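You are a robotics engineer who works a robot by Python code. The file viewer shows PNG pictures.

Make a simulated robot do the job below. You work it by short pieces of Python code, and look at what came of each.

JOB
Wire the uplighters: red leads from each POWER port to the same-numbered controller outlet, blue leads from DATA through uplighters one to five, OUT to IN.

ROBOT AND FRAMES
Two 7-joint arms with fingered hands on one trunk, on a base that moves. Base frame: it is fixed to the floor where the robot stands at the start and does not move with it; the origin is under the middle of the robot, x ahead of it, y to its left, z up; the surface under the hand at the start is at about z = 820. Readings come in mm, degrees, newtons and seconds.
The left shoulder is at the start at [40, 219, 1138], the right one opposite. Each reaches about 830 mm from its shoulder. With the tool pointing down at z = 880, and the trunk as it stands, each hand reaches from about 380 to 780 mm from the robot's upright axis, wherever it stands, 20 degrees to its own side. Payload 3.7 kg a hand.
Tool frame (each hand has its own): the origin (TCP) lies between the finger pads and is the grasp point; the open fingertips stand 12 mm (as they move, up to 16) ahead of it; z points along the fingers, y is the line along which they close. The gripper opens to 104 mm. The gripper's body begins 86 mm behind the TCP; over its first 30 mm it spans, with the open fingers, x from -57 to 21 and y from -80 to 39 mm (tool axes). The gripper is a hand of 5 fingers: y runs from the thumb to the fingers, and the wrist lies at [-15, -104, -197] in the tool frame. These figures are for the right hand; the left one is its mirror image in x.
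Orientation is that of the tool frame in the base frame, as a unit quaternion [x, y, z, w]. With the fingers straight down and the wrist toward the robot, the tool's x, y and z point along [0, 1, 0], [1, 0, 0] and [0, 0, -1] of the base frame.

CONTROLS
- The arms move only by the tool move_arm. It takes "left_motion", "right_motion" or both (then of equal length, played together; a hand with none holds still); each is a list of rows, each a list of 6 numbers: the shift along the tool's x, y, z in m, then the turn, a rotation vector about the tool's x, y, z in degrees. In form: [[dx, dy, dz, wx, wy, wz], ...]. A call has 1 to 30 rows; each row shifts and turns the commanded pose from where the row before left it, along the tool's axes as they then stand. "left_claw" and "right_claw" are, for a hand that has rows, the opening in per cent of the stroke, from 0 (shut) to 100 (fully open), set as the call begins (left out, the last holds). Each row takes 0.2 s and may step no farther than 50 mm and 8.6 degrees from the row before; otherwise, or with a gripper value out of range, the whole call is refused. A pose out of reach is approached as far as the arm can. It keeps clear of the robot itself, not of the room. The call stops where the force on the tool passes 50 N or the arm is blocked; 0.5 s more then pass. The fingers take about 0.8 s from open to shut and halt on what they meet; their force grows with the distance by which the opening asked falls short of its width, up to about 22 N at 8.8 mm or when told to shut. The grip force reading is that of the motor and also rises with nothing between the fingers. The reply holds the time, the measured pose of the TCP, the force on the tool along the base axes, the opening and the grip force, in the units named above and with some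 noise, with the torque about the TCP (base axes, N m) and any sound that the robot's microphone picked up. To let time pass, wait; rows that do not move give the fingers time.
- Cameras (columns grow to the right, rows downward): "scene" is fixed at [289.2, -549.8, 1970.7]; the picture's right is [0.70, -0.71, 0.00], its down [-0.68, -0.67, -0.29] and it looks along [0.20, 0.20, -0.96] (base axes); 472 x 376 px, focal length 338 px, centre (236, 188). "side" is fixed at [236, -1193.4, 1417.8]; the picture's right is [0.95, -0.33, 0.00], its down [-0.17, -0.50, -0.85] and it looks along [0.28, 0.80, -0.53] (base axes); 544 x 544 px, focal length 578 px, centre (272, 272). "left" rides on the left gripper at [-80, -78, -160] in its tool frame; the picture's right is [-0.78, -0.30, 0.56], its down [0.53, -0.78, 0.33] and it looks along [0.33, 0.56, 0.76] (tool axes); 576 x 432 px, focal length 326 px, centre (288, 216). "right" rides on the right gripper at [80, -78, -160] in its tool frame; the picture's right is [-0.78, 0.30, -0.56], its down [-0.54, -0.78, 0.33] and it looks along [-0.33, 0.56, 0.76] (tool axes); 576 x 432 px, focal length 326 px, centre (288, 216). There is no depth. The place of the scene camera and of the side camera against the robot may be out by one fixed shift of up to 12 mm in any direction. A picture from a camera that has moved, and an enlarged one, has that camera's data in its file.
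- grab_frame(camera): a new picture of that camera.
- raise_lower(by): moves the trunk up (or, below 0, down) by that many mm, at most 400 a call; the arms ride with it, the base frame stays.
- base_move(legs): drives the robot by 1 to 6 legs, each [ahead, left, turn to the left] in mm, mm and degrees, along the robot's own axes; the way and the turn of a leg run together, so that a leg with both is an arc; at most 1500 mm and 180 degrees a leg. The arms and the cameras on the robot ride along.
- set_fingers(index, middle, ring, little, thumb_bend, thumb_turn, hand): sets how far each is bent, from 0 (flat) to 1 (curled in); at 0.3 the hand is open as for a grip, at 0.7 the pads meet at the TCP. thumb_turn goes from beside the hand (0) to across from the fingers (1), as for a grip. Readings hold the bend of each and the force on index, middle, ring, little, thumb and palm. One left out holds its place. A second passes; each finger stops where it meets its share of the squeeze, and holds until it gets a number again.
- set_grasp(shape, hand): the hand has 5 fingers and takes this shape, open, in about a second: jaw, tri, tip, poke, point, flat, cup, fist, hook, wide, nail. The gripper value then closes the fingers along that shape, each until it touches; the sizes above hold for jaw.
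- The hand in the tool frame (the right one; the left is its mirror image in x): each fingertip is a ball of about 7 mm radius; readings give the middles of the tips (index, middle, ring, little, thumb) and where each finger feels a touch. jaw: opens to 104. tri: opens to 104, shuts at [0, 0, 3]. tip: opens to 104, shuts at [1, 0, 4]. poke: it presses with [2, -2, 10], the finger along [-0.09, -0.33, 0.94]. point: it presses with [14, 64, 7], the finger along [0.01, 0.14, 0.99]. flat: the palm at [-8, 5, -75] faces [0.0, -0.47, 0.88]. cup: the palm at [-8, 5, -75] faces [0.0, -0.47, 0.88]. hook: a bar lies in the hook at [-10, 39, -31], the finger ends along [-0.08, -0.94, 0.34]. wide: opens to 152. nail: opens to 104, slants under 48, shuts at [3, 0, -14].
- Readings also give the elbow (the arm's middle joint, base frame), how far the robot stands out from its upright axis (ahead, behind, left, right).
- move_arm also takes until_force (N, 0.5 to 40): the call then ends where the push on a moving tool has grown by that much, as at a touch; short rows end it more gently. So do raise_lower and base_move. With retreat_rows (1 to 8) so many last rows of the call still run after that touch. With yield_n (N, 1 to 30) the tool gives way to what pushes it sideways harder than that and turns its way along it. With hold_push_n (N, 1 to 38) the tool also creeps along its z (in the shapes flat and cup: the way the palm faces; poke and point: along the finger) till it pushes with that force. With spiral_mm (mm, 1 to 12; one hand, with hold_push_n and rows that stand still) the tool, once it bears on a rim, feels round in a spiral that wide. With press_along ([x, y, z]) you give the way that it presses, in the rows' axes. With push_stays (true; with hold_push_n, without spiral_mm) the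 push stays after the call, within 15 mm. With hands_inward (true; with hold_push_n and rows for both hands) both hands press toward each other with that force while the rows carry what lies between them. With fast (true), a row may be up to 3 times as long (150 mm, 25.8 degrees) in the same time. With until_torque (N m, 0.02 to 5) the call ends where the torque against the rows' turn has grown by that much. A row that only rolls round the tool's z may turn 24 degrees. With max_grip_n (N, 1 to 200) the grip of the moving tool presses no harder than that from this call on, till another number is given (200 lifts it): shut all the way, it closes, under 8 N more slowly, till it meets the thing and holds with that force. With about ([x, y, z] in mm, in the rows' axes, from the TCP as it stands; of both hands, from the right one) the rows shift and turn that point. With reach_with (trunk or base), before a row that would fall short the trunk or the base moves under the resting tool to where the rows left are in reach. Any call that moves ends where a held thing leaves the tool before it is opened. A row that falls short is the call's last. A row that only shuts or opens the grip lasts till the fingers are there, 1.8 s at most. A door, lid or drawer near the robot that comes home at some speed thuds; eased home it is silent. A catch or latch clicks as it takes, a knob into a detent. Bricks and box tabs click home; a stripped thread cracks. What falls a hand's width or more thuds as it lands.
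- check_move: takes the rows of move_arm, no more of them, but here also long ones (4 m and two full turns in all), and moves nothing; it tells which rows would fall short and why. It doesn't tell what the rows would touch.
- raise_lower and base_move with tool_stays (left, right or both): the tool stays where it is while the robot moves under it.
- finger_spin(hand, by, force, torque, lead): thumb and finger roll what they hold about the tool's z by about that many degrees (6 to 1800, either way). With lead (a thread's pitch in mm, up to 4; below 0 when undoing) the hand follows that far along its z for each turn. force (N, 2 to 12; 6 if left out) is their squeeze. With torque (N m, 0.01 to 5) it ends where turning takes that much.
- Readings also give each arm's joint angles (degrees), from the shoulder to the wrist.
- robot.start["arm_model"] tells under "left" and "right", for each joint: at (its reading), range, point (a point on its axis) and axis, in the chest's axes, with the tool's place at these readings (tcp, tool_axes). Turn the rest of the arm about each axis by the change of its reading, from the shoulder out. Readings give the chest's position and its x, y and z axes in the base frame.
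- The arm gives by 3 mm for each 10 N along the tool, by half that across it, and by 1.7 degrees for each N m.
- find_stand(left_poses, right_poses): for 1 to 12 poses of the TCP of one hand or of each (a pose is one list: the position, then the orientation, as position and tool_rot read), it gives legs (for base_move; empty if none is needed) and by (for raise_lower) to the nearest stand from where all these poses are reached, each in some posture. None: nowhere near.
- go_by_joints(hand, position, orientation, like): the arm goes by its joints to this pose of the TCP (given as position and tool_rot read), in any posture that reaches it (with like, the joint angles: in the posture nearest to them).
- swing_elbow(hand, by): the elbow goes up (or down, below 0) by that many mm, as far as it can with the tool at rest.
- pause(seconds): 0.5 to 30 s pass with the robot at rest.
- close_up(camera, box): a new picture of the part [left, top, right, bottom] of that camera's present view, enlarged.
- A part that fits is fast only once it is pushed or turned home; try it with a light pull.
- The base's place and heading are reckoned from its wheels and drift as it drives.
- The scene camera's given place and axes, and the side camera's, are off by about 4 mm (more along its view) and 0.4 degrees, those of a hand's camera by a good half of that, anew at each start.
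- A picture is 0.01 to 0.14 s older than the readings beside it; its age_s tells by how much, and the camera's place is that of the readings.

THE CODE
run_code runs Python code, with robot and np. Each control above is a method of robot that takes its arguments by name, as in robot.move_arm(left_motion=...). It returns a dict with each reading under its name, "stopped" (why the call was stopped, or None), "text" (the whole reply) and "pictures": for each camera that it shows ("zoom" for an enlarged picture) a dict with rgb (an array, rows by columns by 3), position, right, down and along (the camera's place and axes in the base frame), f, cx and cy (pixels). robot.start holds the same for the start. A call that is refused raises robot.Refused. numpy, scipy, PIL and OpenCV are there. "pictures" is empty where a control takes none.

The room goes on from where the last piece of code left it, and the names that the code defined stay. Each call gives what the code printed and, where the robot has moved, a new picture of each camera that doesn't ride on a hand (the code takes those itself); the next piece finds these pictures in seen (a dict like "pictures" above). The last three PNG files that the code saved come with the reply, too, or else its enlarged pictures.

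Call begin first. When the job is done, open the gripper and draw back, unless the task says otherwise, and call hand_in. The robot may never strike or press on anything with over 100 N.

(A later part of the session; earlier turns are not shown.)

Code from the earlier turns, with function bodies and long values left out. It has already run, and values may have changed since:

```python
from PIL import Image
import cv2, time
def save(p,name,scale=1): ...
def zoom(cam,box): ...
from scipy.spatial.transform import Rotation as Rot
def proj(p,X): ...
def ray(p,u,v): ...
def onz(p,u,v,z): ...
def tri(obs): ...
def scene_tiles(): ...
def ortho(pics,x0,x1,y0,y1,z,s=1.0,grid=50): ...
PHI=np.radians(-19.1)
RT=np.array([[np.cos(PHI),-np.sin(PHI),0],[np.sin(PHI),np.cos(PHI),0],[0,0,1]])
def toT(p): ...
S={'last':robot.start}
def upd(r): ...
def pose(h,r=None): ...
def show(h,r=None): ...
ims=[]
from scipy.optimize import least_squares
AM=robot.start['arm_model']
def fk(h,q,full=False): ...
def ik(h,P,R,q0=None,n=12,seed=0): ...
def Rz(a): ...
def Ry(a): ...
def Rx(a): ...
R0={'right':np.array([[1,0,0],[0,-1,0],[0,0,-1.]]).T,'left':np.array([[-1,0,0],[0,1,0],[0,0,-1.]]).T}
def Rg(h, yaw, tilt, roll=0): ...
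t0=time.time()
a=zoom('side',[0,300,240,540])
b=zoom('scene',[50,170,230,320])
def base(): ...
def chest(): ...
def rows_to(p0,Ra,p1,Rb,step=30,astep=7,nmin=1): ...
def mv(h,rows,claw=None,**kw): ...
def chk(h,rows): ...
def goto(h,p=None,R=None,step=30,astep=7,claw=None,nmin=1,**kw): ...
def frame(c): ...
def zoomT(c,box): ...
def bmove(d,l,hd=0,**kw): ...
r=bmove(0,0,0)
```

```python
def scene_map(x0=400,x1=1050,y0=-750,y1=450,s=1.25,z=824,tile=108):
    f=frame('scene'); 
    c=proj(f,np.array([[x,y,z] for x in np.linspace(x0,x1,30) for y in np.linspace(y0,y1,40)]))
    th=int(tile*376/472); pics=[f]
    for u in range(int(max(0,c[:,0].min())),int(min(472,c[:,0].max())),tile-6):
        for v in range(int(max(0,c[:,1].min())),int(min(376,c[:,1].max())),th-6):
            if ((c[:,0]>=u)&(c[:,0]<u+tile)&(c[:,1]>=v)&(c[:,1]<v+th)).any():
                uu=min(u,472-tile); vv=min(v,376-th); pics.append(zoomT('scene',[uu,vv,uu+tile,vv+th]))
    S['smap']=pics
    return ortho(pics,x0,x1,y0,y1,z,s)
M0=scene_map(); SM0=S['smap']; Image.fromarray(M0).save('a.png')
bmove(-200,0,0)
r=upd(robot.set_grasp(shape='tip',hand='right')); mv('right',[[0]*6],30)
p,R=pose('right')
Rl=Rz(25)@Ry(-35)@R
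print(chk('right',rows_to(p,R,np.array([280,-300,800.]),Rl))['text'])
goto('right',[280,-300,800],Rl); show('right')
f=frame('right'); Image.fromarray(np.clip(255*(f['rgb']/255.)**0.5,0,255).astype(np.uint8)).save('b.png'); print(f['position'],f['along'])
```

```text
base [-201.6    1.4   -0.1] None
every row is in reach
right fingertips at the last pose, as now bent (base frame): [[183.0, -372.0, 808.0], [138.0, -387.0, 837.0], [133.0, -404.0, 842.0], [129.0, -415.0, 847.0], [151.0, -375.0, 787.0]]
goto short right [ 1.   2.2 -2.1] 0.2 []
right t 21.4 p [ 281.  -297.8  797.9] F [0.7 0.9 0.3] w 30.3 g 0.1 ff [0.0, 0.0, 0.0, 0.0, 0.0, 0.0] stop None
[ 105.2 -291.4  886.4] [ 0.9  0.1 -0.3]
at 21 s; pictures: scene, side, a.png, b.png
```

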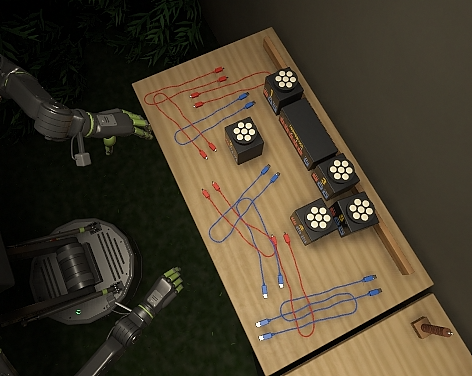

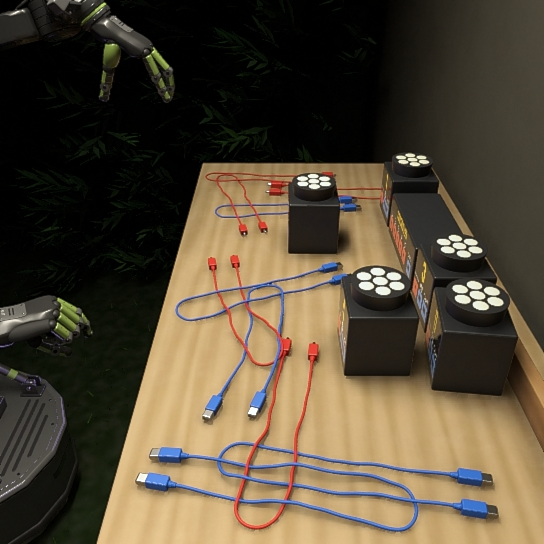

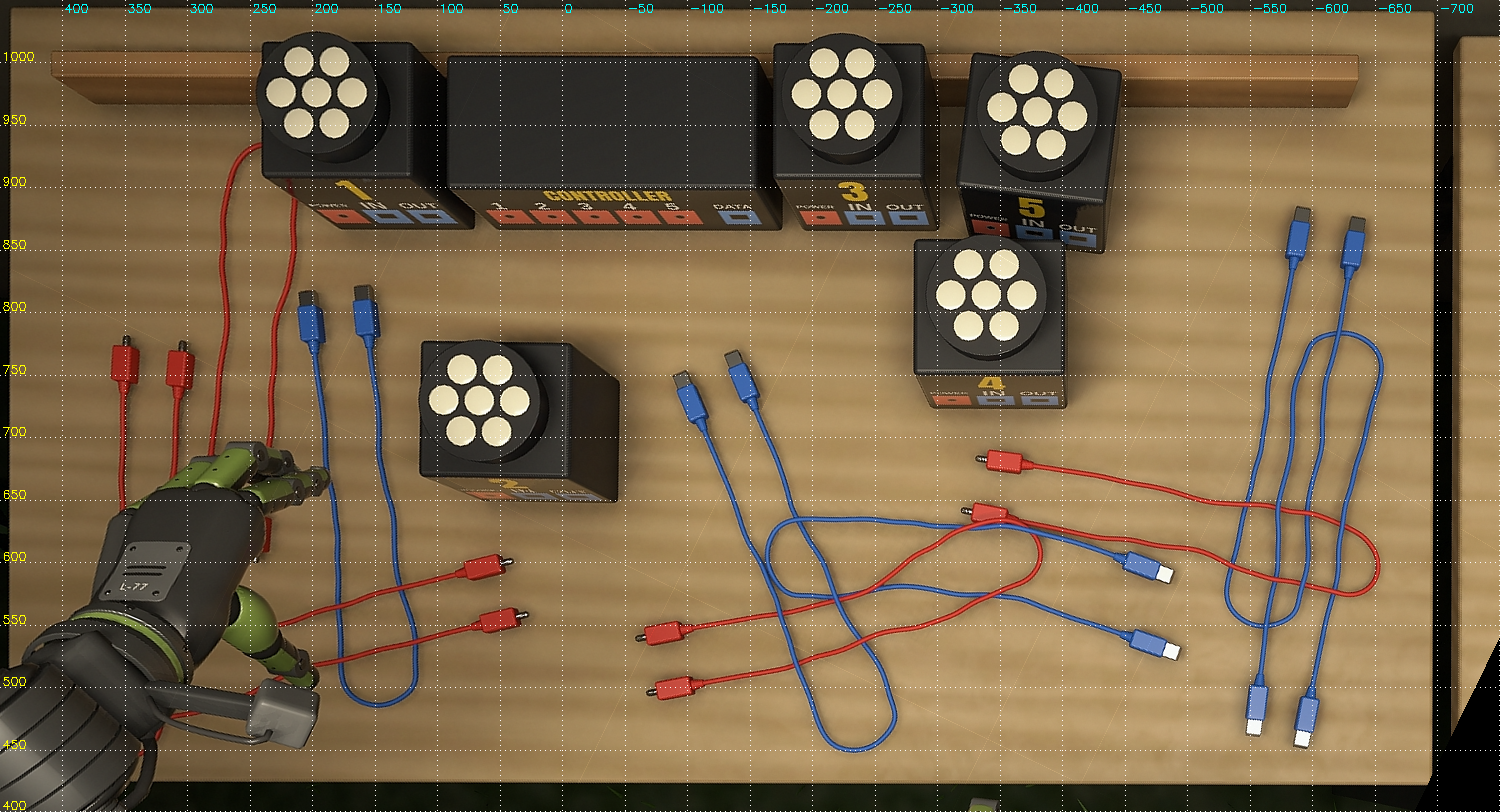

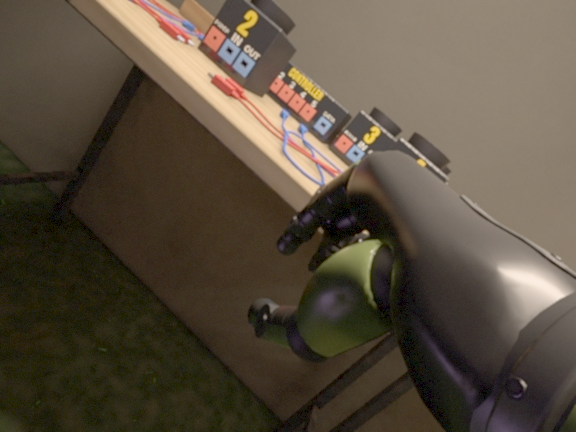

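```python
a=zoomT('right',[190,0,290,100]); b=zoomT('right',[260,60,400,170])
def gam(im,g=0.7): return np.clip(255*(im/255.)**g,0,255).astype(np.uint8)
Image.fromarray(gam(np.hstack([a['rgb'],b['rgb']]))).save('a.png')
LOW=[a,b]
goto('right',[280,-330,1030],Rz(25)@Ry(-10)@Rz(-25)@Ry(0)@Rz(0)@np.array([[0,1,0],[1,0,0],[0,0,-1.]]).T); show('right'); print(S['last']['right_joint angles'])
```

```text
right t 23.4 p [ 278.3 -329.3 1030.7] F [ 0.5  0.7 -0.3] w 30.3 g 0.1 ff [0.1, 0.1, 0.0, 0.0, 0.0, 0.0] stop None
[43.7, 66.9, -18.8, 120.6, -118.5, 82.6, -142.0]
at 23 s; pictures: scene, side, a.png
```

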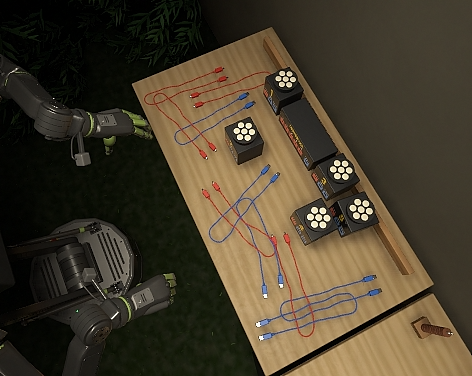

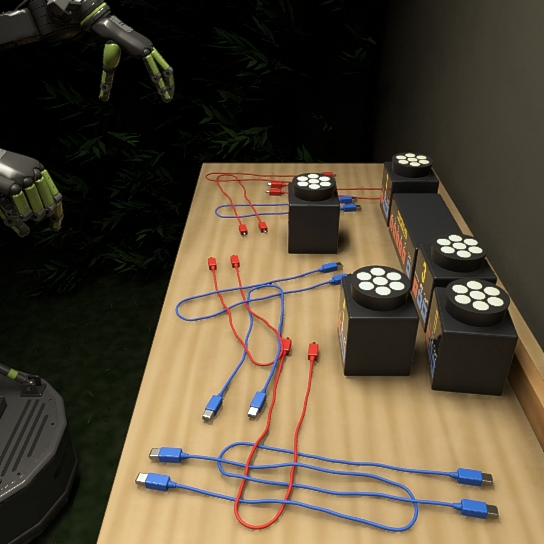

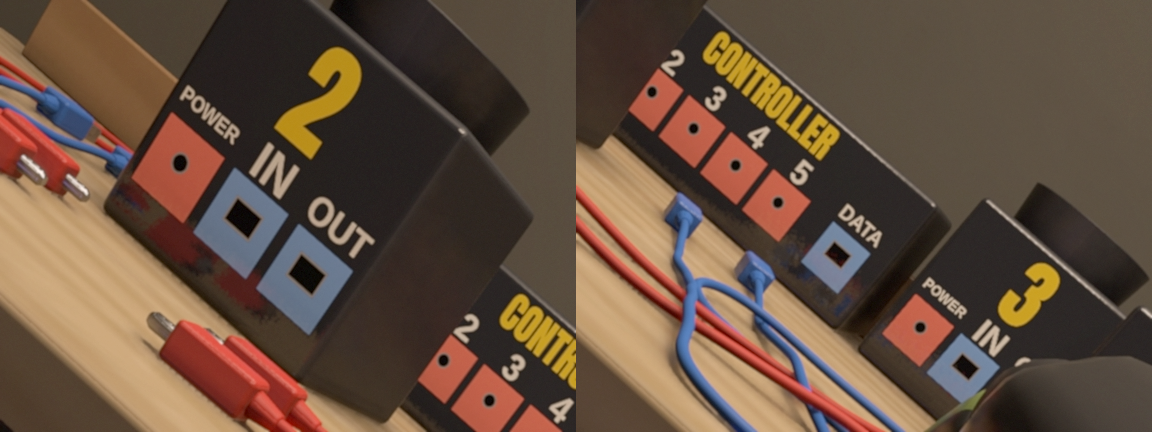

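```python
goto('left',[230,300,1100],None)
r=bmove(120,-40,0)
p,R=pose('right'); tgt=np.array([660,-300,1020.]); Rt=Rg('right',0,25)
print(chk('right',rows_to(p,R,tgt,Rt))['text'])
r=bmove(220,-40,0)
show('right'); print(r['stands out'])
```

```text
base [129.6 -40.6   0.1] None
every row is in reach
right fingertips at the last pose, as now bent (base frame): [[518.0, -521.0, 1017.0], [498.0, -487.0, 1059.0], [482.0, -478.0, 1060.0], [470.0, -473.0, 1061.0], [532.0, -478.0, 1018.0]]
base [218.8 -41.3   0.2] None
right t 30.3 p [ 699.9 -365.8 1032.1] F [0.1 0.3 1.1] w 30.3 g 0.0 ff [0.1, 0.0, 0.1, 0.0, 0.0, 0.0] stop None
[521.0, 360.0, 587.0, 586.0]
at 30 s; pictures: scene, side
```

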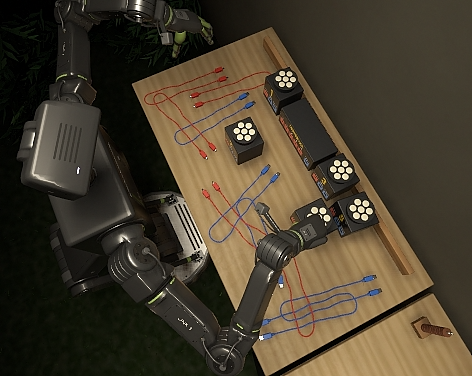

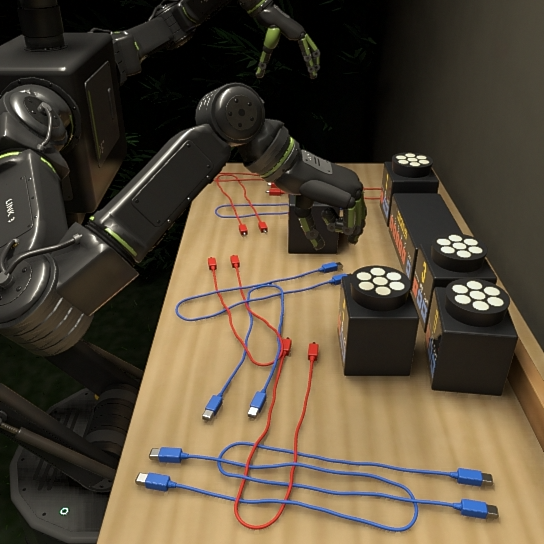

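```python
def arm(h):
    r=S['last']; print(h,'q',np.array(r[h+'_joint angles']),'elbow',RT.T@np.array(r[h+'_elbow']),'chest',chest()[0])
arm('right')
r=upd(robot.swing_elbow(hand='right',by=80)); arm('right')
p,R=pose('right'); tgt=np.array([760,-260,1030.]); Rt=Rg('right',0,25)
print(chk('right',rows_to(p,R,tgt,Rt))['text'][:300])
goto('right',tgt,Rt); arm('right')
CAL={'right':[],'left':[]}
def snap(h):
    r=robot.grab_frame(camera=h); f=toT(r['pictures'][h]); return f,r
f,r=snap('right'); print(r.keys()); save(f,'a.png',1.5)
```

```text
right q [  43.7   66.9  -18.8  120.4 -118.4   82.6 -142.2] elbow [ 366.2 -550.8 1058.6] chest [ 221.   -42.3 1138.5]
right q [  73.4   78.7  -57.8  120.5 -112.9   68.  -135.1] elbow [ 340.9 -567.2 1129.4] chest [ 221.1  -42.5 1140.6]
every row is in reach
right fingertips at the last pose, as now bent (base frame): [[627.0, -517.0, 1028.0], [607.0, -482.0, 1070.0], [591.0, -474.0, 1071.0], [580.0, -468.0, 1072.0], [642.0, -473.0, 1029.0]]
right q [ 102.7   33.7  -94.5  101.3 -116.5  115.5  -23.1] elbow [ 527.1 -419.8 1197.1] chest [ 221.4  -40.9 1138.6]
dict_keys(['stopped', 'text', 'taken', 'pictures'])
at 36 s; pictures: scene, side, a.png
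```

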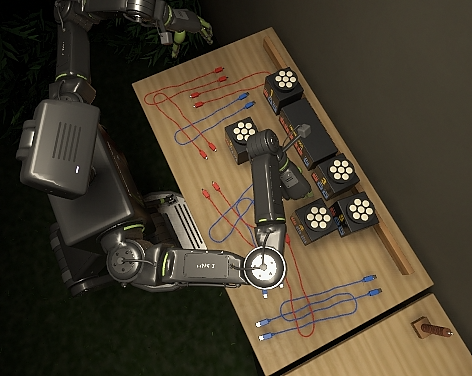

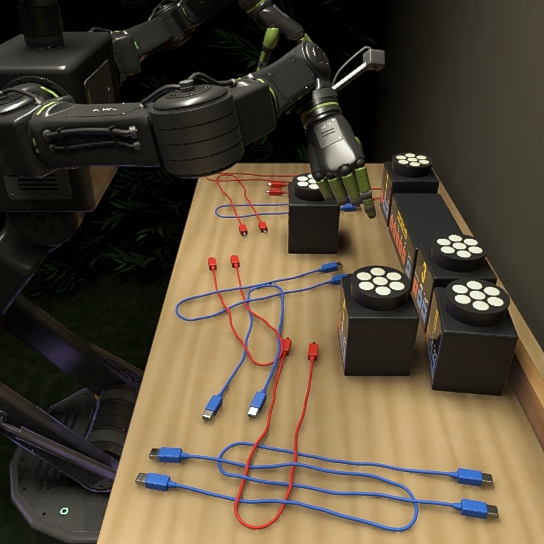

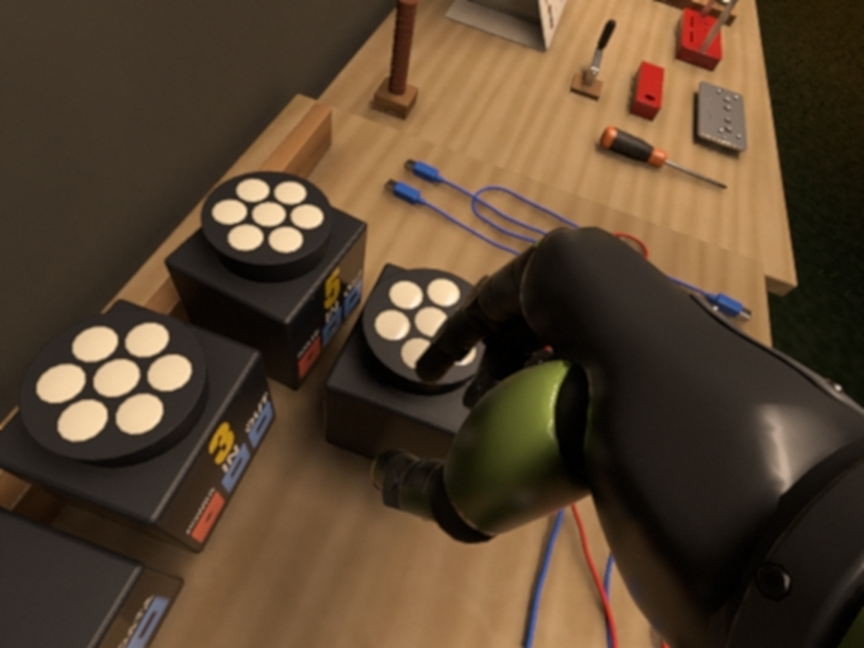

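```python
from scipy import ndimage as ndi
def leds(p,amin=15):
    im=p['rgb'].astype(float); g=cv2.GaussianBlur(im,(0,0),0.6)
    m=(g.min(2)>125)&(g[...,0]>185)&(g[...,1]>165)
    lab,n=ndi.label(m); out=[]
    for i,sl in enumerate(ndi.find_objects(lab)):
        mm=lab[sl]==i+1; A=mm.sum()
        if A<amin or sl[0].start==0 or sl[1].start==0 or sl[0].stop==m.shape[0] or sl[1].stop==m.shape[1]: continue
        yy,xx=np.nonzero(mm); C=np.cov(np.c_[xx,yy].T); ell=4*np.pi*np.sqrt(max(np.linalg.det(C),1e-6))
        if abs(A/ell-1)>0.03: continue
        out.append((xx.mean()+sl[1].start+.5,yy.mean()+sl[0].start+.5,A))
    return np.array(out)
ps=zoomT('scene',[320,150,390,230]); pd=zoomT('side',[345,220,520,330])
a=leds(ps); b=leds(pd); print(len(a),len(b))
for z in [945,950,955,960,965]:
    A=np.array([onz(ps,u,v,z) for u,v,_ in a]); B=np.array([onz(pd,u,v,z) for u,v,_ in b])
    D=np.linalg.norm(A[:,None]-B[None],axis=2); j=D.argmin(1); ok=D.min(1)<12
    print(z,np.median(A[ok]-B[j[ok]],axis=0))
r=upd(robot.raise_lower(by=70,tool_stays='right')); arm('right'); show('right')
save(zoomT('side',[290,80,430,220]),'a.png')
```

```text
21 21
945 [1.1 4.4 0. ]
950 [ 1.  11.2  0. ]
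955 [ 0.1 -6.7  0. ]
960 [1.  0.6 0. ]
965 [1.9 7.8 0. ]
right q [  96.6   33.9  -98.7  102.6 -121.   110.8  -18.1] elbow [ 532.2 -420.7 1231. ] chest [ 221.8  -40.9 1204.8]
right t 37.5 p [ 761.2 -259.9 1031.3] F [0.1 0.  0.5] w 30.3 g 0.0 ff [0.1, 0.0, 0.0, 0.0, 0.0, 0.1] stop None
at 37 s; pictures: scene, side, a.png
```

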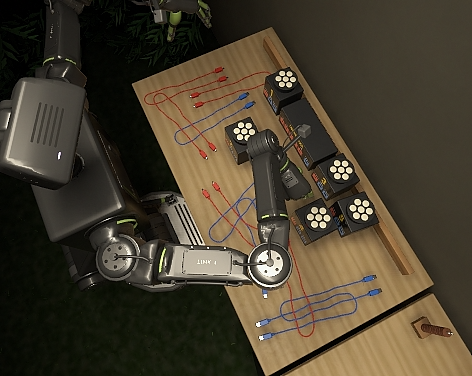

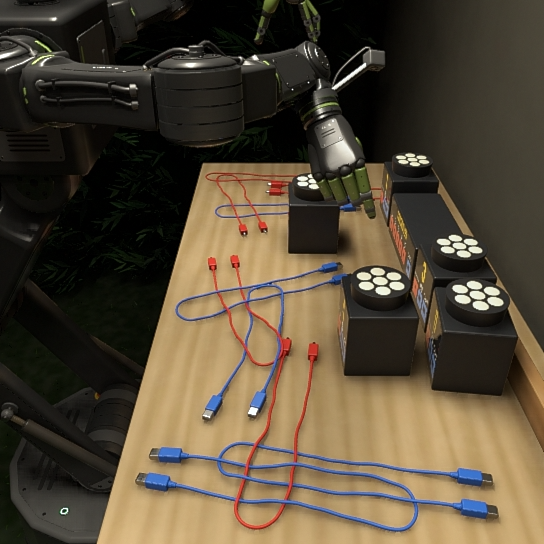

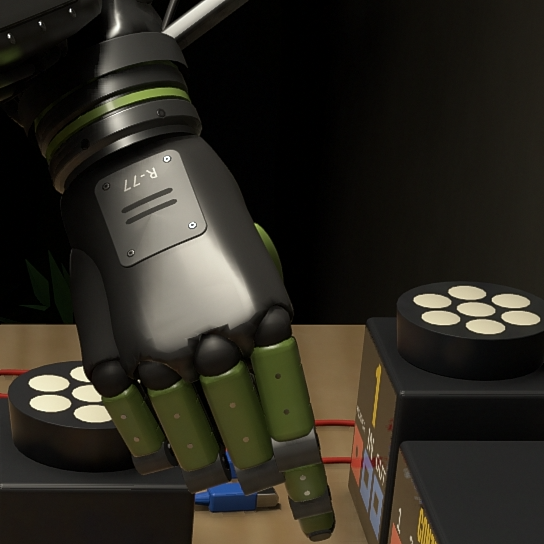

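```python
def clusters(P,r=30):
    out=[]
    for c in P:
        m=np.linalg.norm(P-c,axis=1)<r
        if m.sum()==7: out.append(P[m].mean(0))
    return np.array(out)
for z in [940,945]:
    print(z,clusters(np.array([onz(ps,u,v,z) for u,v,_ in a])),clusters(np.array([onz(pd,u,v,z) for u,v,_ in b])))
def zoomM(h,box):
    return zoomT(h,box)
def calview(h):
    r=upd(robot.pause(seconds=0.5))
    fs=[zoomT(h,[u,v,u+300,v+225]) for u in (0,276) for v in (0,207)]
    CAL[h].append((pose(h),fs)); return sum(len(leds(f,60)) for f in fs)
for p,yaw,tilt,roll in [([760,-260,1030],0,25,0),([800,-300,1010],0,10,0),([740,-300,1020],25,25,0),([720,-340,1020],50,15,0),([720,-380,1020],80,0,0),([700,-380,1040],100,0,-15),([780,-330,1040],40,0,-20),([780,-250,1040],10,15,15),([800,-300,1020],0,35,0)]:
    goto('right',p,Rg('right',yaw,tilt,roll)); print(calview('right')); arm('right')
```

```text
940 [[ 922.  -244.   940. ]
 [ 909.1 -384.5  940. ]
 [ 777.3 -347.9  940. ]] [[ 925.  -212.4  940. ]
 [ 776.4 -319.4  940. ]
 [ 911.7 -357.   940. ]]
945 [[ 919.7 -244.9  945. ]
 [ 906.9 -384.7  945. ]
 [ 775.8 -348.3  945. ]] [[ 921.7 -221.2  945. ]
 [ 774.7 -327.1  945. ]
 [ 908.6 -364.2  945. ]]
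17
right q [  96.7   33.5  -99.7  102.5 -120.6  110.3  -17. ] elbow [ 536.1 -415.6 1242.2] chest [ 222.6  -41.3 1209.2]
14
right q [ 101.1   29.8 -108.5   81.3 -109.1  101.6  -37.7] elbow [ 541.5 -400.8 1257. ] chest [ 222.7  -41.  1207.9]
17
right q [ 105.    52.1 -111.1  118.5 -128.8   87.7  -36.3] elbow [ 466.9 -500.  1252.8] chest [ 222.1  -41.4 1206.6]
19
right q [ 109.7   65.  -114.1  119.7 -125.8   72.8  -72.4] elbow [ 405.3 -538.2 1253. ] chest [ 221.6  -42.2 1211.2]
20
right q [ 112.3   70.2 -115.5  113.2 -117.    62.  -118.6] elbow [ 381.3 -551.1 1251.3] chest [ 221.6  -42.4 1211.2]
goto short right [ 0.2 -0.1  3.5] 0.7 []
23
right q [ 112.1   86.1 -114.2  122.1 -121.    42.4 -139.7] elbow [ 302.8 -575.3 1222. ] chest [ 221.  -42. 1211.]
11
right q [ 103.7   41.1 -111.6  105.4 -135.1   99.2  -65.5] elbow [ 504.3 -453.1 1262.7] chest [ 223.2  -40.7 1209.2]
15
right q [  98.3   37.9  -94.5   93.4 -108.4   97.6  -39.9] elbow [ 518.3 -437.1 1244.6] chest [ 222.1  -41.  1206.3]
14
right q [  95.4   38.5 -103.3  101.3 -131.9  101.1  -15.7] elbow [ 521.2 -440.9 1230.3] chest [ 222.2  -41.1 1206.3]
at 55 s; pictures: scene, side, 139_zoom.png, 140_zoom.png, 141_zoom.png
```

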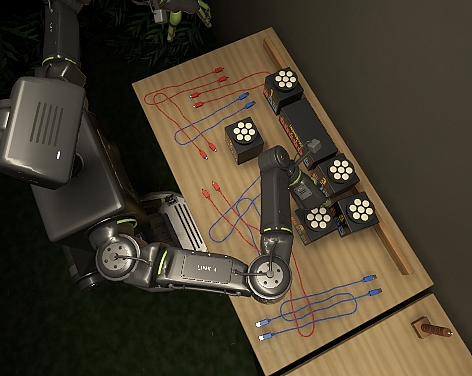

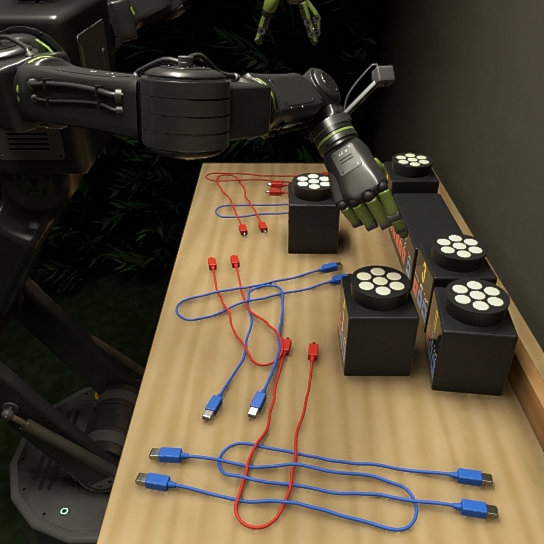

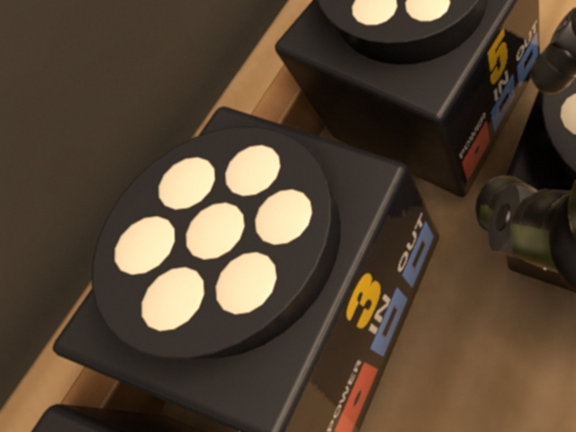

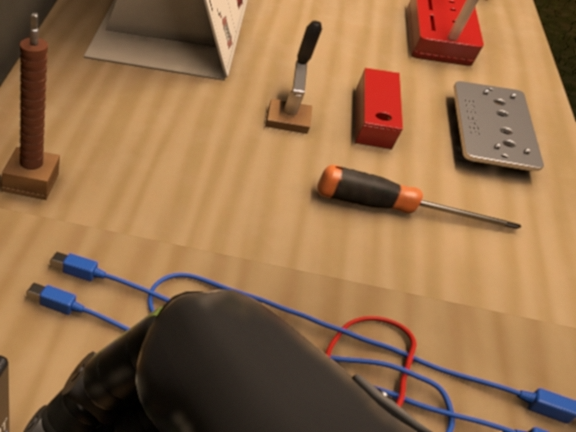

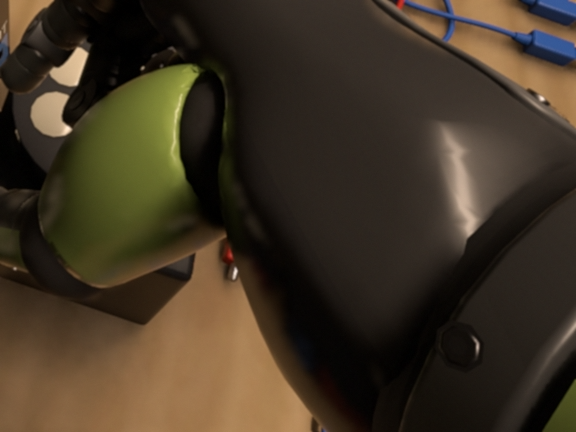

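```python
def tiny(): Image.fromarray(np.zeros((8,8,3),np.uint8)).save('t.png')
CC={'right':np.zeros(6),'left':np.zeros(6)}
def corr(p,c):
    q=dict(p); M=np.c_[p['right'],p['down'],p['along']]; U,_,V=np.linalg.svd(M); M=U@V
    q['position']=p['position']+M@c[:3]; M=M@Rot.from_rotvec(np.radians(c[3:6])).as_matrix()
    q['right'],q['down'],q['along']=M.T; return q
def led_c(f,z=960):
    # perspective-true centres
    im=f['rgb'].astype(float); g=cv2.GaussianBlur(im,(0,0),0.6); m=(g.min(2)>125)&(g[...,0]>185)&(g[...,1]>165)
    lab,n=ndi.label(m); out=[]
    for u,v,A in leds(f,60):
        yy,xx=np.nonzero(lab==lab[int(v),int(u)])
        d=f['along'][None]+np.outer((xx+.5-f['cx'])/f['f'],f['right'])+np.outer((yy+.5-f['cy'])/f['f'],f['down'])
        t=(z-f['position'][2])/d[:,2]; P=f['position']+d*t[:,None]; w=np.abs(t**3)
        c=(P*w[:,None]).sum(0)/w.sum(); rad=np.sqrt(2*(((P-c)**2).sum(1)*w).sum()/w.sum())
        if 8<rad<13: out.append((proj(f,c),c))
    return out
def bundle(h):
    obs=[];L=[]
    for vi,(ps_,fs) in enumerate(CAL[h]):
        for f in fs:
            for uv,c in led_c(f):
                D=[np.linalg.norm(c-x) for x in L]
                if D and min(D)<11: j=int(np.argmin(D))
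                else: L.append(c); j=len(L)-1
                obs.append((vi,f,uv,j))
    L=np.array(L)
    def res(x):
        X=x[6:].reshape(-1,3)
        return np.r_[np.concatenate([(proj(corr(f,x[:6]),X[j])-uv)/f['f']*np.linalg.norm(X[j]-f['position']) for vi,f,uv,j in obs]),x[:3]*.03,x[3:6]*.2,(X-L).ravel()*.003]
    s=least_squares(res,np.r_[np.zeros(6),L.ravel()],loss='soft_l1',f_scale=.5)
    e=s.fun[:2*len(obs)].reshape(-1,2); print('n',len(obs),len(L),'rms mm',e.std().round(2),'c',np.round(s.x[:6],2).tolist())
    for vi in range(len(CAL[h])):
        m=np.array([o[0]==vi for o in obs]); print(vi,np.round(e[m].mean(0),2).tolist(),np.round(e[m].std(0),2).tolist())
    X=s.x[6:].reshape(-1,3); print(clusters(X)); return s.x[:6],X
CC['right'],XL=bundle('right'); tiny()
print(clusters(np.array([onz(ps,u,v,960) for u,v,_ in a])))
```

```text
n 148 22 rms mm 0.63 c [3.75, 3.75, 0.21, 0.47, -0.61, 0.45]
0 [1.51, 0.7] [0.58, 0.33]
1 [0.15, 0.48] [0.18, 0.38]
2 [-0.42, -0.26] [0.12, 0.19]
3 [-0.06, -1.1] [0.2, 0.27]
4 [0.23, 0.54] [0.19, 0.53]
5 [-0.3, 0.01] [0.56, 0.2]
6 [-0.07, 0.06] [0.17, 0.2]
7 [0.0, -0.43] [0.19, 0.21]
8 [-0.26, -0.07] [0.09, 0.08]
[[ 901.2 -390.6  955.4]
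 [ 771.6 -353.8  955. ]
 [ 913.9 -252.4  956.4]]
[[ 912.9 -247.5  960. ]
 [ 900.3 -385.3  960. ]
 [ 771.  -349.4  960. ]]
at 55 s; pictures: t.png
```

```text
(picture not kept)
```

```python
P=[];t0=time.time()
for i in range(6):
    r=upd(robot.pause(seconds=0.5)); f=zoomT('right',[0,207,300,432]); l=leds(f,60)
    print(np.round(pose('right')[0],2).tolist(), r['right_tool_rot'], np.round(f['position'],2).tolist(), np.round(f['along'],4).tolist(), np.round(l[:,:2].mean(0),2).tolist(),len(l))
print(time.time()-t0); tiny()
```

```text
[799.23, -300.52, 1019.4] [0.941, -0.16, 0.295, 0.047] [775.59, -222.78, 1197.3] [0.1583, -0.5521, -0.8187] [214.99, 232.39] 7
[799.23, -300.52, 1019.4] [0.941, -0.16, 0.295, 0.047] [775.59, -222.78, 1197.3] [0.1583, -0.5521, -0.8187] [214.95, 232.42] 7
[799.27, -300.61, 1019.4] [0.941, -0.16, 0.295, 0.047] [775.59, -222.78, 1197.3] [0.1582, -0.5521, -0.8187] [214.87, 232.57] 7
[799.27, -300.61, 1019.3] [0.941, -0.16, 0.295, 0.047] [775.59, -222.78, 1197.3] [0.1582, -0.5521, -0.8187] [214.83, 232.58] 7
[799.27, -300.61, 1019.4] [0.941, -0.16, 0.295, 0.047] [775.59, -222.78, 1197.3] [0.1582, -0.5521, -0.8187] [214.85, 232.58] 7
[799.27, -300.61, 1019.3] [0.941, -0.16, 0.295, 0.047] [775.59, -222.78, 1197.3] [0.1582, -0.5521, -0.8187] [214.83, 232.55] 7
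4.88848090171814
at 58 s; pictures: scene, side, t.png
```

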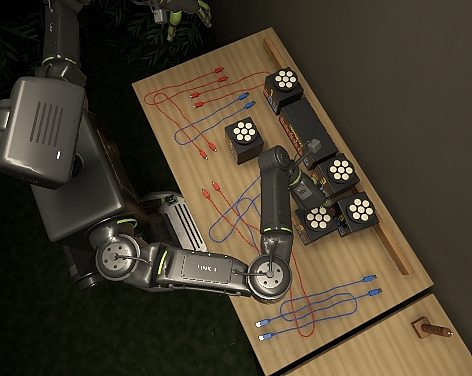

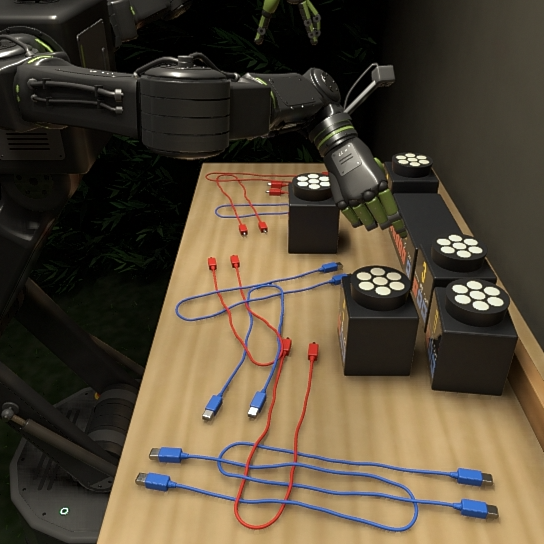

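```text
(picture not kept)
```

```python
def hz(h,box): return corr(zoomT(h,box),CC[h])
def hf(h): return corr(frame(h),CC[h])
def look(h,X,half=45):
    # enlarged picture round a world point; half = half width in mm
    f=hf(h) if h in CC else frame(h); X=np.array(X,float); u,v=proj(f,X); H,W=f['rgb'].shape[:2]
    w=max(W/6,min(W,2*half*f['f']/((X-f['position'])@f['along']))); hh=w*H/W
    u0=np.clip(u-w/2,0,W-w); v0=np.clip(v-hh/2,0,H-hh)
    z=zoomT(h,[round(u0),round(v0),round(u0+w),round(v0+hh)])
    return corr(z,CC[h]) if h in CC else z
def rect(p,O,ex,ey,w,hh,s=6):
    # picture of the plane through O, ex to the right, ey up; O in the middle
    W=int(w*s);H=int(hh*s)
    P=np.array(O,float)+((np.arange(W)+.5)/s-w/2)[None,:,None]*np.array(ex,float)+(hh/2-(np.arange(H)+.5)/s)[:,None,None]*np.array(ey,float)
    uv=(proj(p,P)-.5).astype(np.float32)
    return cv2.remap(np.ascontiguousarray(p['rgb']),uv[...,0],uv[...,1],cv2.INTER_CUBIC)
def ticks(im,s,step=10):
    im=im.copy(); H,W=im.shape[:2]
    for k in range(-30,31):
        c=int(W/2+k*step*s); r=int(H/2+k*step*s); col=(0,255,0) if k==0 else (255,255,255)
        if 0<=c<W: im[::6,c]=col
        if 0<=r<H: im[r,::6]=col
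    return im
goto('right',[720,-190,1020],Rg('right',70,0,-10)); goto('right',[720,-190,910]); arm('right')
V1=[look('right',[865,-80,850],90),look('right',[735,-122,826],50)]; save(hf('right'),'a.png')
goto('right',[760,-200,900],Rg('right',30,25,0)); arm('right')
V2=[look('right',[865,-120,850],90),look('right',[735,-122,826],50)]; save(hf('right'),'b.png')
Image.fromarray(np.vstack([ticks(rect(V[0],[865,-100,855],[0,-1,0],[0,0,1],160,80,6),6) for V in (V1,V2)])).save('c.png')
```

```text
right q [  94.3   32.4 -119.4  116.  -145.    82.9  -61.2] elbow [ 540.5 -415.2 1215.7] chest [ 222.4  -39.7 1204.8]
right q [  83.8   34.2 -107.1  106.4 -142.6   86.9  -28.2] elbow [ 534.8 -418.6 1171.5] chest [ 222.5  -40.  1204.8]
at 64 s; pictures: scene, side, a.png, b.png, c.png
```

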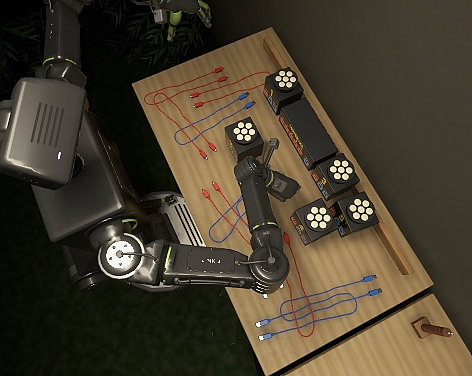

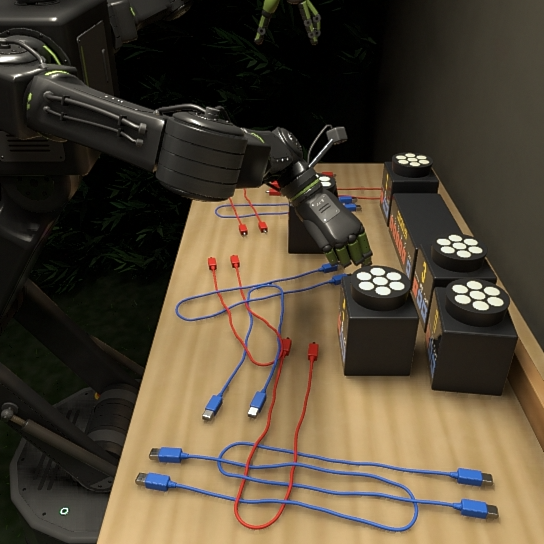

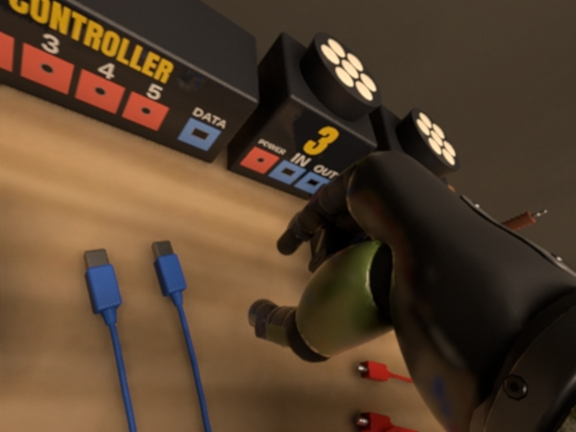

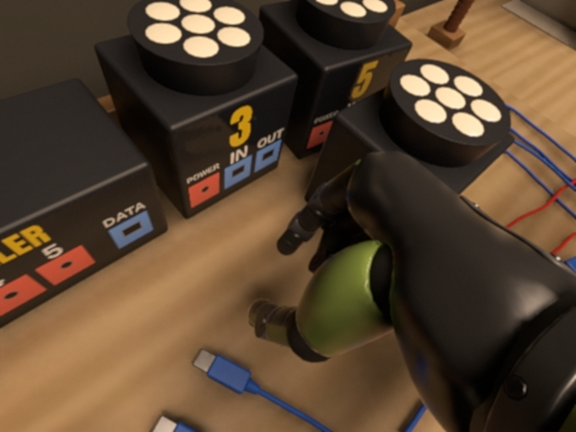

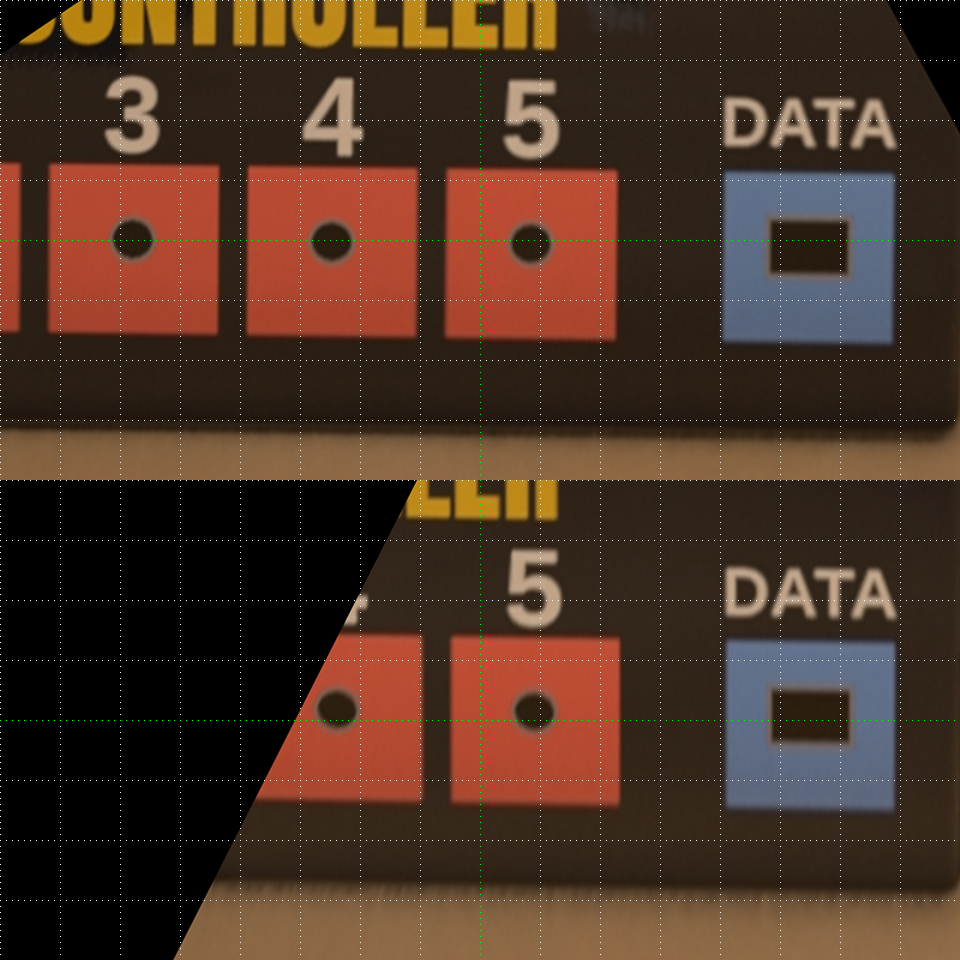

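```python
def score(im,col):
    im=cv2.GaussianBlur(im.astype(np.float32),(0,0),0.8); r,g,b=im[...,0],im[...,1],im[...,2]; s=r+g+b+40
    return (r-1.75*g)/s*3 if col=='r' else (b-r)/s*3
def samp(I,uv): 
    return ndi.map_coordinates(I,[uv[...,1]-.5,uv[...,0]-.5],order=1,mode='nearest')
FM={'pitch':33.1,'a':14.2,'b':14.0,'dz':-1.8,'data':2.4}
def ports_of(dev):
    P=FM['pitch']
    if dev=='C': return {'1':(2*P,'r'),'2':(P,'r'),'3':(0,'r'),'4':(-P,'r'),'5':(-2*P,'r'),'DATA':(-(2+FM['data']-1)*P,'b')}
    return {'P':(P,'r'),'IN':(0,'b'),'OUT':(-P,'b')}
DEV={'C':np.array([865,-42,854.5,0]),'1':np.array([867,120,854.5,0]),'2':np.array([649,5,854.5,0]),'3':np.array([865,-250,854.5,0]),'4':np.array([725,-353,854.5,0]),'5':np.array([852,-385,854.5,-7.])}
def port(dev,name,x=None):
    x=DEV[dev] if x is None else x
    return x[:3]+Rz(x[3])@np.array([0,ports_of(dev)[name][0],0])
def face_pts(dev,x):
    P=[];N=[];C=[]
    for nm,(l,c) in ports_of(dev).items():
        for t in np.linspace(-.8,.8,7):
            for n,p in [((1,0),(FM['a'],t*FM['b'])),((-1,0),(-FM['a'],t*FM['b'])),((0,1),(t*FM['a'],FM['b'])),((0,-1),(t*FM['a'],-FM['b']))]:
                P.append([0,l+p[0],FM['dz']+p[1]]); N.append([0,n[0],n[1]]); C.append(c)
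    R=Rz(x[3]); return x[:3]+np.array(P)@R.T,np.array(N,float)@R.T,np.array(C)
def fscore(im):
    im=cv2.GaussianBlur(im.astype(np.float32),(0,0),0.8)
    return {'r':(im[...,0]-im[...,1]),'b':(im[...,2]-0.6*im[...,0])}
def face_edges(dev,x,f,sc,rng):
    P,N,C=face_pts(dev,x); t=np.arange(-rng-.6,rng+.61,.1); out=[]
    uv=proj(f,P[:,None]+N[:,None]*t[None,:,None]); H,W=f['rgb'].shape[:2]
    ok=((uv>1)&(uv<np.array([W,H])-1)).all((1,2))
    for i in np.nonzero(ok)[0]:
        s=samp(sc[C[i]],uv[i]); g=s[:-12]-s[12:]; j=g.argmax()
        if g[j]>14 and 0<j<len(g)-1:
            w=np.clip(g-0.7*g[j],0,None)*(np.abs(np.arange(len(g))-j)<12); tt=(w*t[6:-6]).sum()/w.sum()
            out.append((i,P[i]+N[i]*tt))
    return out
def face_search(dev,x,f,sc,R=14):
    best=None; pts=[];wt=[];cs=[]
    for nm,(l,c) in ports_of(dev).items():
        for a in np.linspace(-11,11,5):
            for b in np.linspace(-11,11,5):
                if max(abs(a),abs(b))>7: pts.append([0,l+a,b+FM['dz']]);wt.append(1);cs.append(c)
        for a in np.linspace(-11,11,4):
            for q in [(16.5,a),(-16.5,a),(a,17),(a,-17)]: pts.append([0,l+q[0],q[1]+FM['dz']]);wt.append(-1);cs.append(c)
    pts=np.array(pts)@Rz(x[3]).T; wt=np.array(wt); cs=np.array(cs)
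    g=np.arange(-R,R+.1,1.); D=np.array([[a,b,0] for a in g for b in g])
    uv=proj(f,x[:3]+D[:,None]+pts[None]); v=np.where(cs=='r',samp(sc['r'],uv),samp(sc['b'],uv))
    k=(np.clip(v,0,60)*wt).sum(1).argmax(); y=x.copy(); y[:3]+=D[k]; return y
def fit_face(dev,fs,x=None,zsig=0.7,z0=None,yawsig=5,search=14,verbose=True,dims=False):
    x=(DEV[dev] if x is None else x).astype(float).copy(); z0=x[2] if z0 is None else z0; yaw0=x[3]
    scs=[fscore(f['rgb']) for f in fs]
    if search: x=face_search(dev,x,fs[0],scs[0],search)
    for rng in (2.5,2,1.2):
        E=[]
        for f,sc in zip(fs,scs):
            e=face_edges(dev,x,f,sc,rng)
            if e: E.append((f,np.array([i for i,_ in e]),np.array([p for _,p in e])))
        def res(y):
            if dims: FM.update(pitch=y[4],a=y[5],b=y[6],data=y[7])
            P,N,C=face_pts(dev,y[:4]); n=Rz(y[3])[:,0]; o=[]
            for f,I,Q in E:
                d=Q-f['position']; X=f['position']+d*(((y[:3]-f['position'])@n)/(d@n))[:,None]
                o.append(((X-P[I])*N[I]).sum(1))
            return np.r_[np.concatenate(o),(y[2]-z0)/zsig,(y[3]-yaw0)/yawsig]
        s=least_squares(res,np.r_[x,[FM['pitch'],FM['a'],FM['b'],FM['data']]] if dims else x,loss='soft_l1',f_scale=.25); x=s.x[:4]
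    if verbose: print('face',dev,np.round(x,2).tolist(),'n',len(s.fun),'mad',np.median(np.abs(s.fun)).round(2))
    return x
x=fit_face('C',[V1[0],V2[0]],zsig=50,dims=True); print(FM)
for V in (V1,V2): fit_face('C',[V[0]],x,zsig=50)
Image.fromarray(np.hstack([V1[1]['rgb'],V2[1]['rgb']])).save('a.png')
```

```text
face C [869.06, -41.53, 851.59, -0.7] n 197 mad 0.08
{'pitch': np.float64(33.65111405921783), 'a': np.float64(14.376952540373853), 'b': np.float64(14.345347848190093), 'dz': -1.8, 'data': np.float64(2.3885442595311233)}
face C [868.91, -41.58, 851.78, -0.79] n 124 mad 0.03
face C [868.98, -41.42, 851.62, -0.63] n 75 mad 0.06
at 64 s; pictures: a.png
```

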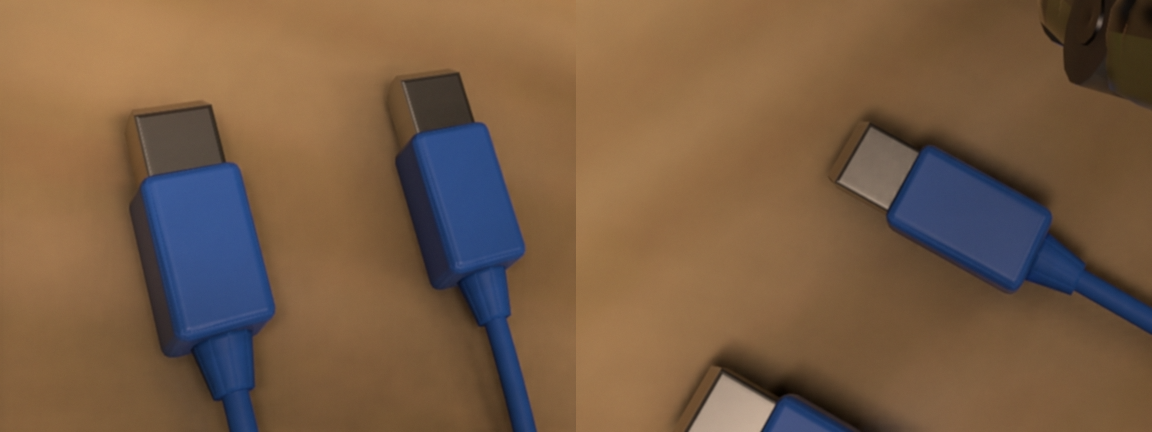

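```python
from scipy.spatial import ConvexHull
PM={'b':dict(L=28.,W=16.5,H=13.,r=1.6,cl=10.,c0=4.3,c1=3.,nl=13.,nw=13.,nh=9.),'r':dict(L=28.,W=18.,H=13.,r=1.6,cl=10.,c0=4.3,c1=3.,nl=11.,nw=5.5,nh=5.5)}
_s=np.array([[np.cos(a)*np.cos(b),np.sin(a)*np.cos(b),np.sin(b)] for a in np.linspace(0,np.pi/2,4) for b in np.linspace(0,np.pi/2,4)])
_sg=np.array([[a,b,c] for a in(-1,1) for b in(-1,1) for c in(-1,1)])
_ci=np.array([[0,np.cos(a),np.sin(a)] for a in np.linspace(0,2*np.pi,16,endpoint=False)])
def plug_parts(c):
    m=PM[c]; hs=np.array([m['L'],m['W'],m['H']])/2-m['r']
    body=((hs+_s*m['r'])[None]*_sg[:,None]).reshape(-1,3)-[m['L']/2,0,0]
    cone=np.r_[_ci*m['c0']-[m['L'],0,0],_ci*m['c1']-[m['L']+m['cl'],0,0]]
    nose=(_sg*[m['nl']/2,m['nw']/2,m['nh']/2]+[m['nl']/2,0,0]) if c=='b' else np.r_[_ci*m['nw']/2,_ci*m['nw']/2+[m['nl'],0,0]]
    return body,cone,nose
def hulls(f,c,p,R):
    return [ConvexHull(proj(f,p+x@R.T)) for x in plug_parts(c)]
def sd(H,uv): return (uv@H.equations[:,:2].T+H.equations[:,2]).max(-1)
def pscore(im,c):
    im=cv2.GaussianBlur(im.astype(np.float32),(0,0),0.8); r,g,b=im[...,0],im[...,1],im[...,2]
    return ((r-1.6*g)/(r+25)*1.6 if c=='r' else (b-r)/(b+25)), im
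def contour(f,c,p,R,rng=6):
    sc,im=pscore(f['rgb'],c); Hs=hulls(f,c,p,R); px=f['f']/((p-f['position'])@f['along'])
    m=(sc>0.33).astype(np.uint8); m=cv2.morphologyEx(m,cv2.MORPH_OPEN,np.ones((3,3),np.uint8))
    cs,_=cv2.findContours(m,cv2.RETR_EXTERNAL,cv2.CHAIN_APPROX_NONE); U=[];N=[]
    for k in cs:
        k=k[:,0].astype(float)+.5
        if len(k)<30: continue
        ks=ndi.gaussian_filter1d(k,2.5,axis=0,mode='wrap'); t=np.roll(ks,-1,0)-np.roll(ks,1,0); t/=np.linalg.norm(t,axis=1,keepdims=True)+1e-9
        st=max(1,int(px*0.7)); U.append(k[::st]); N.append(np.c_[-t[:,1],t[:,0]][::st])
    if not U: return np.zeros((0,2)),np.zeros(0,bool),px
    U=np.concatenate(U);N=np.concatenate(N); Hh,W=m.shape
    ok=(np.minimum(sd(Hs[0],U),sd(Hs[1],U))<rng*px)&(U>3).all(1)&(U<np.array([W,Hh])-3).all(1); U=U[ok];N=N[ok]
    k=max(4.,0.8*px); t=np.linspace(-k,k,17)
    L=U[:,None]+N[:,None]*t[None,:,None]; C=np.stack([samp(im[...,i],L) for i in range(3)],-1)
    ci,co=C[:,:2].mean(1),C[:,-2:].mean(1); dv=co-ci; a=np.clip(((C-ci[:,None])*dv[:,None]).sum(2)/((dv**2).sum(1)[:,None]+1e-6),0,1)
    U=U+N*(k-a.mean(1)*2*k*17/16+k/16)[:,None]
    wood=(co[:,0]>55)&(co[:,0]>1.15*co[:,1])&(co[:,0]<1.75*co[:,1])&(co[:,1]>1.2*co[:,2])
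    return U,wood,px
def plug_res(c,p,R,obs):
    o=[]
    for f,U,wood,px in obs:
        if len(U)==0: continue
        Hs=hulls(f,c,p,R); d=np.minimum(sd(Hs[0],U),sd(Hs[1],U))/px
        o.append(np.where(wood,d,np.where(d>0,d,0.1*d)))
    return np.concatenate(o)
def drop_cable(f,c,p,R,U,wood,px):
    a,b=proj(f,p-R[:,0]*(PM[c]['L']+PM[c]['cl']-2.5)),proj(f,p); n=(b-a)/np.linalg.norm(b-a); k=(U-a)@n>0
    return f,U[k],wood[k],px
def draw(f,c,p,R,obs=None):
    im=np.ascontiguousarray(f['rgb']).copy()
    for H in hulls(f,c,p,R): cv2.polylines(im,[np.round((H.points[H.vertices]-.5)*16).astype(np.int32)],True,(0,255,0),1,cv2.LINE_AA,4)
    return im
ZT=819.
def fit_table(c,fs,d,l,yaw,dims=False,verbose=True,free=False):
    # d,l: middle of the body
    def P(x):
        R=Rz(x[2])@(Ry(x[4])@Rx(x[5]) if free else np.eye(3)); return np.array([x[0],x[1],ZT+PM[c]['H']/2+x[3]])+R[:,0]*PM[c]['L']/2,R
    x=np.array([d,l,yaw,0,0,0.]); f=fs[0]
    sc,_=pscore(f['rgb'],c); top=rect(dict(f,rgb=sc),[d,l,ZT+PM[c]['H']*.6],[0,-1,0],[1,0,0],70,70,2)>0.33
    dt=ndi.uniform_filter(ndi.binary_opening(top,np.ones((13,13))).astype(float),3); lab,n=ndi.label(dt>.5)
    if n:
        cm=np.array(ndi.center_of_mass(dt,lab,range(1,n+1))); k=np.linalg.norm(cm-70,axis=1).argmin(); x[0]+=(70-cm[k,0])/2; x[1]+=(70-cm[k,1])/2
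    for rng in (5,3,2):
        p,R=P(x); obs=[drop_cable(f,c,p,R,*contour(f,c,p,R,rng)) for f in fs]
        def res(y):
            if dims: PM[c].update(L=y[6],W=y[7],H=y[8])
            return np.r_[plug_res(c,*P(y),obs),y[3]/(20 if (dims or free) and len(fs)>1 else .3),y[4:6]*.02]
        s=least_squares(res,np.r_[x,[PM[c][k] for k in 'LWH']] if dims else x,loss='soft_l1',f_scale=.3,diff_step=None,x_scale=1,max_nfev=30); x=s.x[:6]
    if verbose: print('plug',c,np.round(x,2).tolist(),'n',len(s.fun),'mad',np.median(np.abs(s.fun)).round(2))
    return x,P(x)
x,(p,R)=fit_table('b',[V1[1],V2[1]],742,-150,20,dims=True); print(PM['b'])
ims=[draw(V[1],'b',p,R) for V in (V1,V2)]
goto('right',[600,-140,900],Rg('right',60,20,0)); W1=look('right',[522,-90,826],50)
goto('right',[540,-70,880],Rg('right',97,25,0)); W2=look('right',[522,-90,826],50); arm('right')
Image.fromarray(np.vstack([np.hstack(ims),np.hstack([W1['rgb'],W2['rgb']])])).save('a.png')
```

```text
plug b [743.75, -151.75, 21.93, -1.09, 0.0, 0.0] n 300 mad 0.05
{'L': np.float64(28.188997184943325), 'W': np.float64(14.427092150707436), 'H': np.float64(12.274457249286625), 'r': 1.6, 'cl': 10.0, 'c0': 4.3, 'c1': 3.0, 'nl': 13.0, 'nw': 13.0, 'nh': 9.0}
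goto short right [ 27.7 -32.7  11. ] 17.3 ['right hand out of reach, approached as far as the arm can: row 4 (row 4: joint 5 at its end (1 is at the shoulder); short by 14.0 mm and 5.0 degrees)']
right q [  96.1   29.4 -134.3  139.5 -164.    74.5  -28.1] elbow [ 543.1 -404.7 1222.2] chest [ 222.8  -40.6 1206.3]
at 67 s; pictures: scene, side, a.png
```

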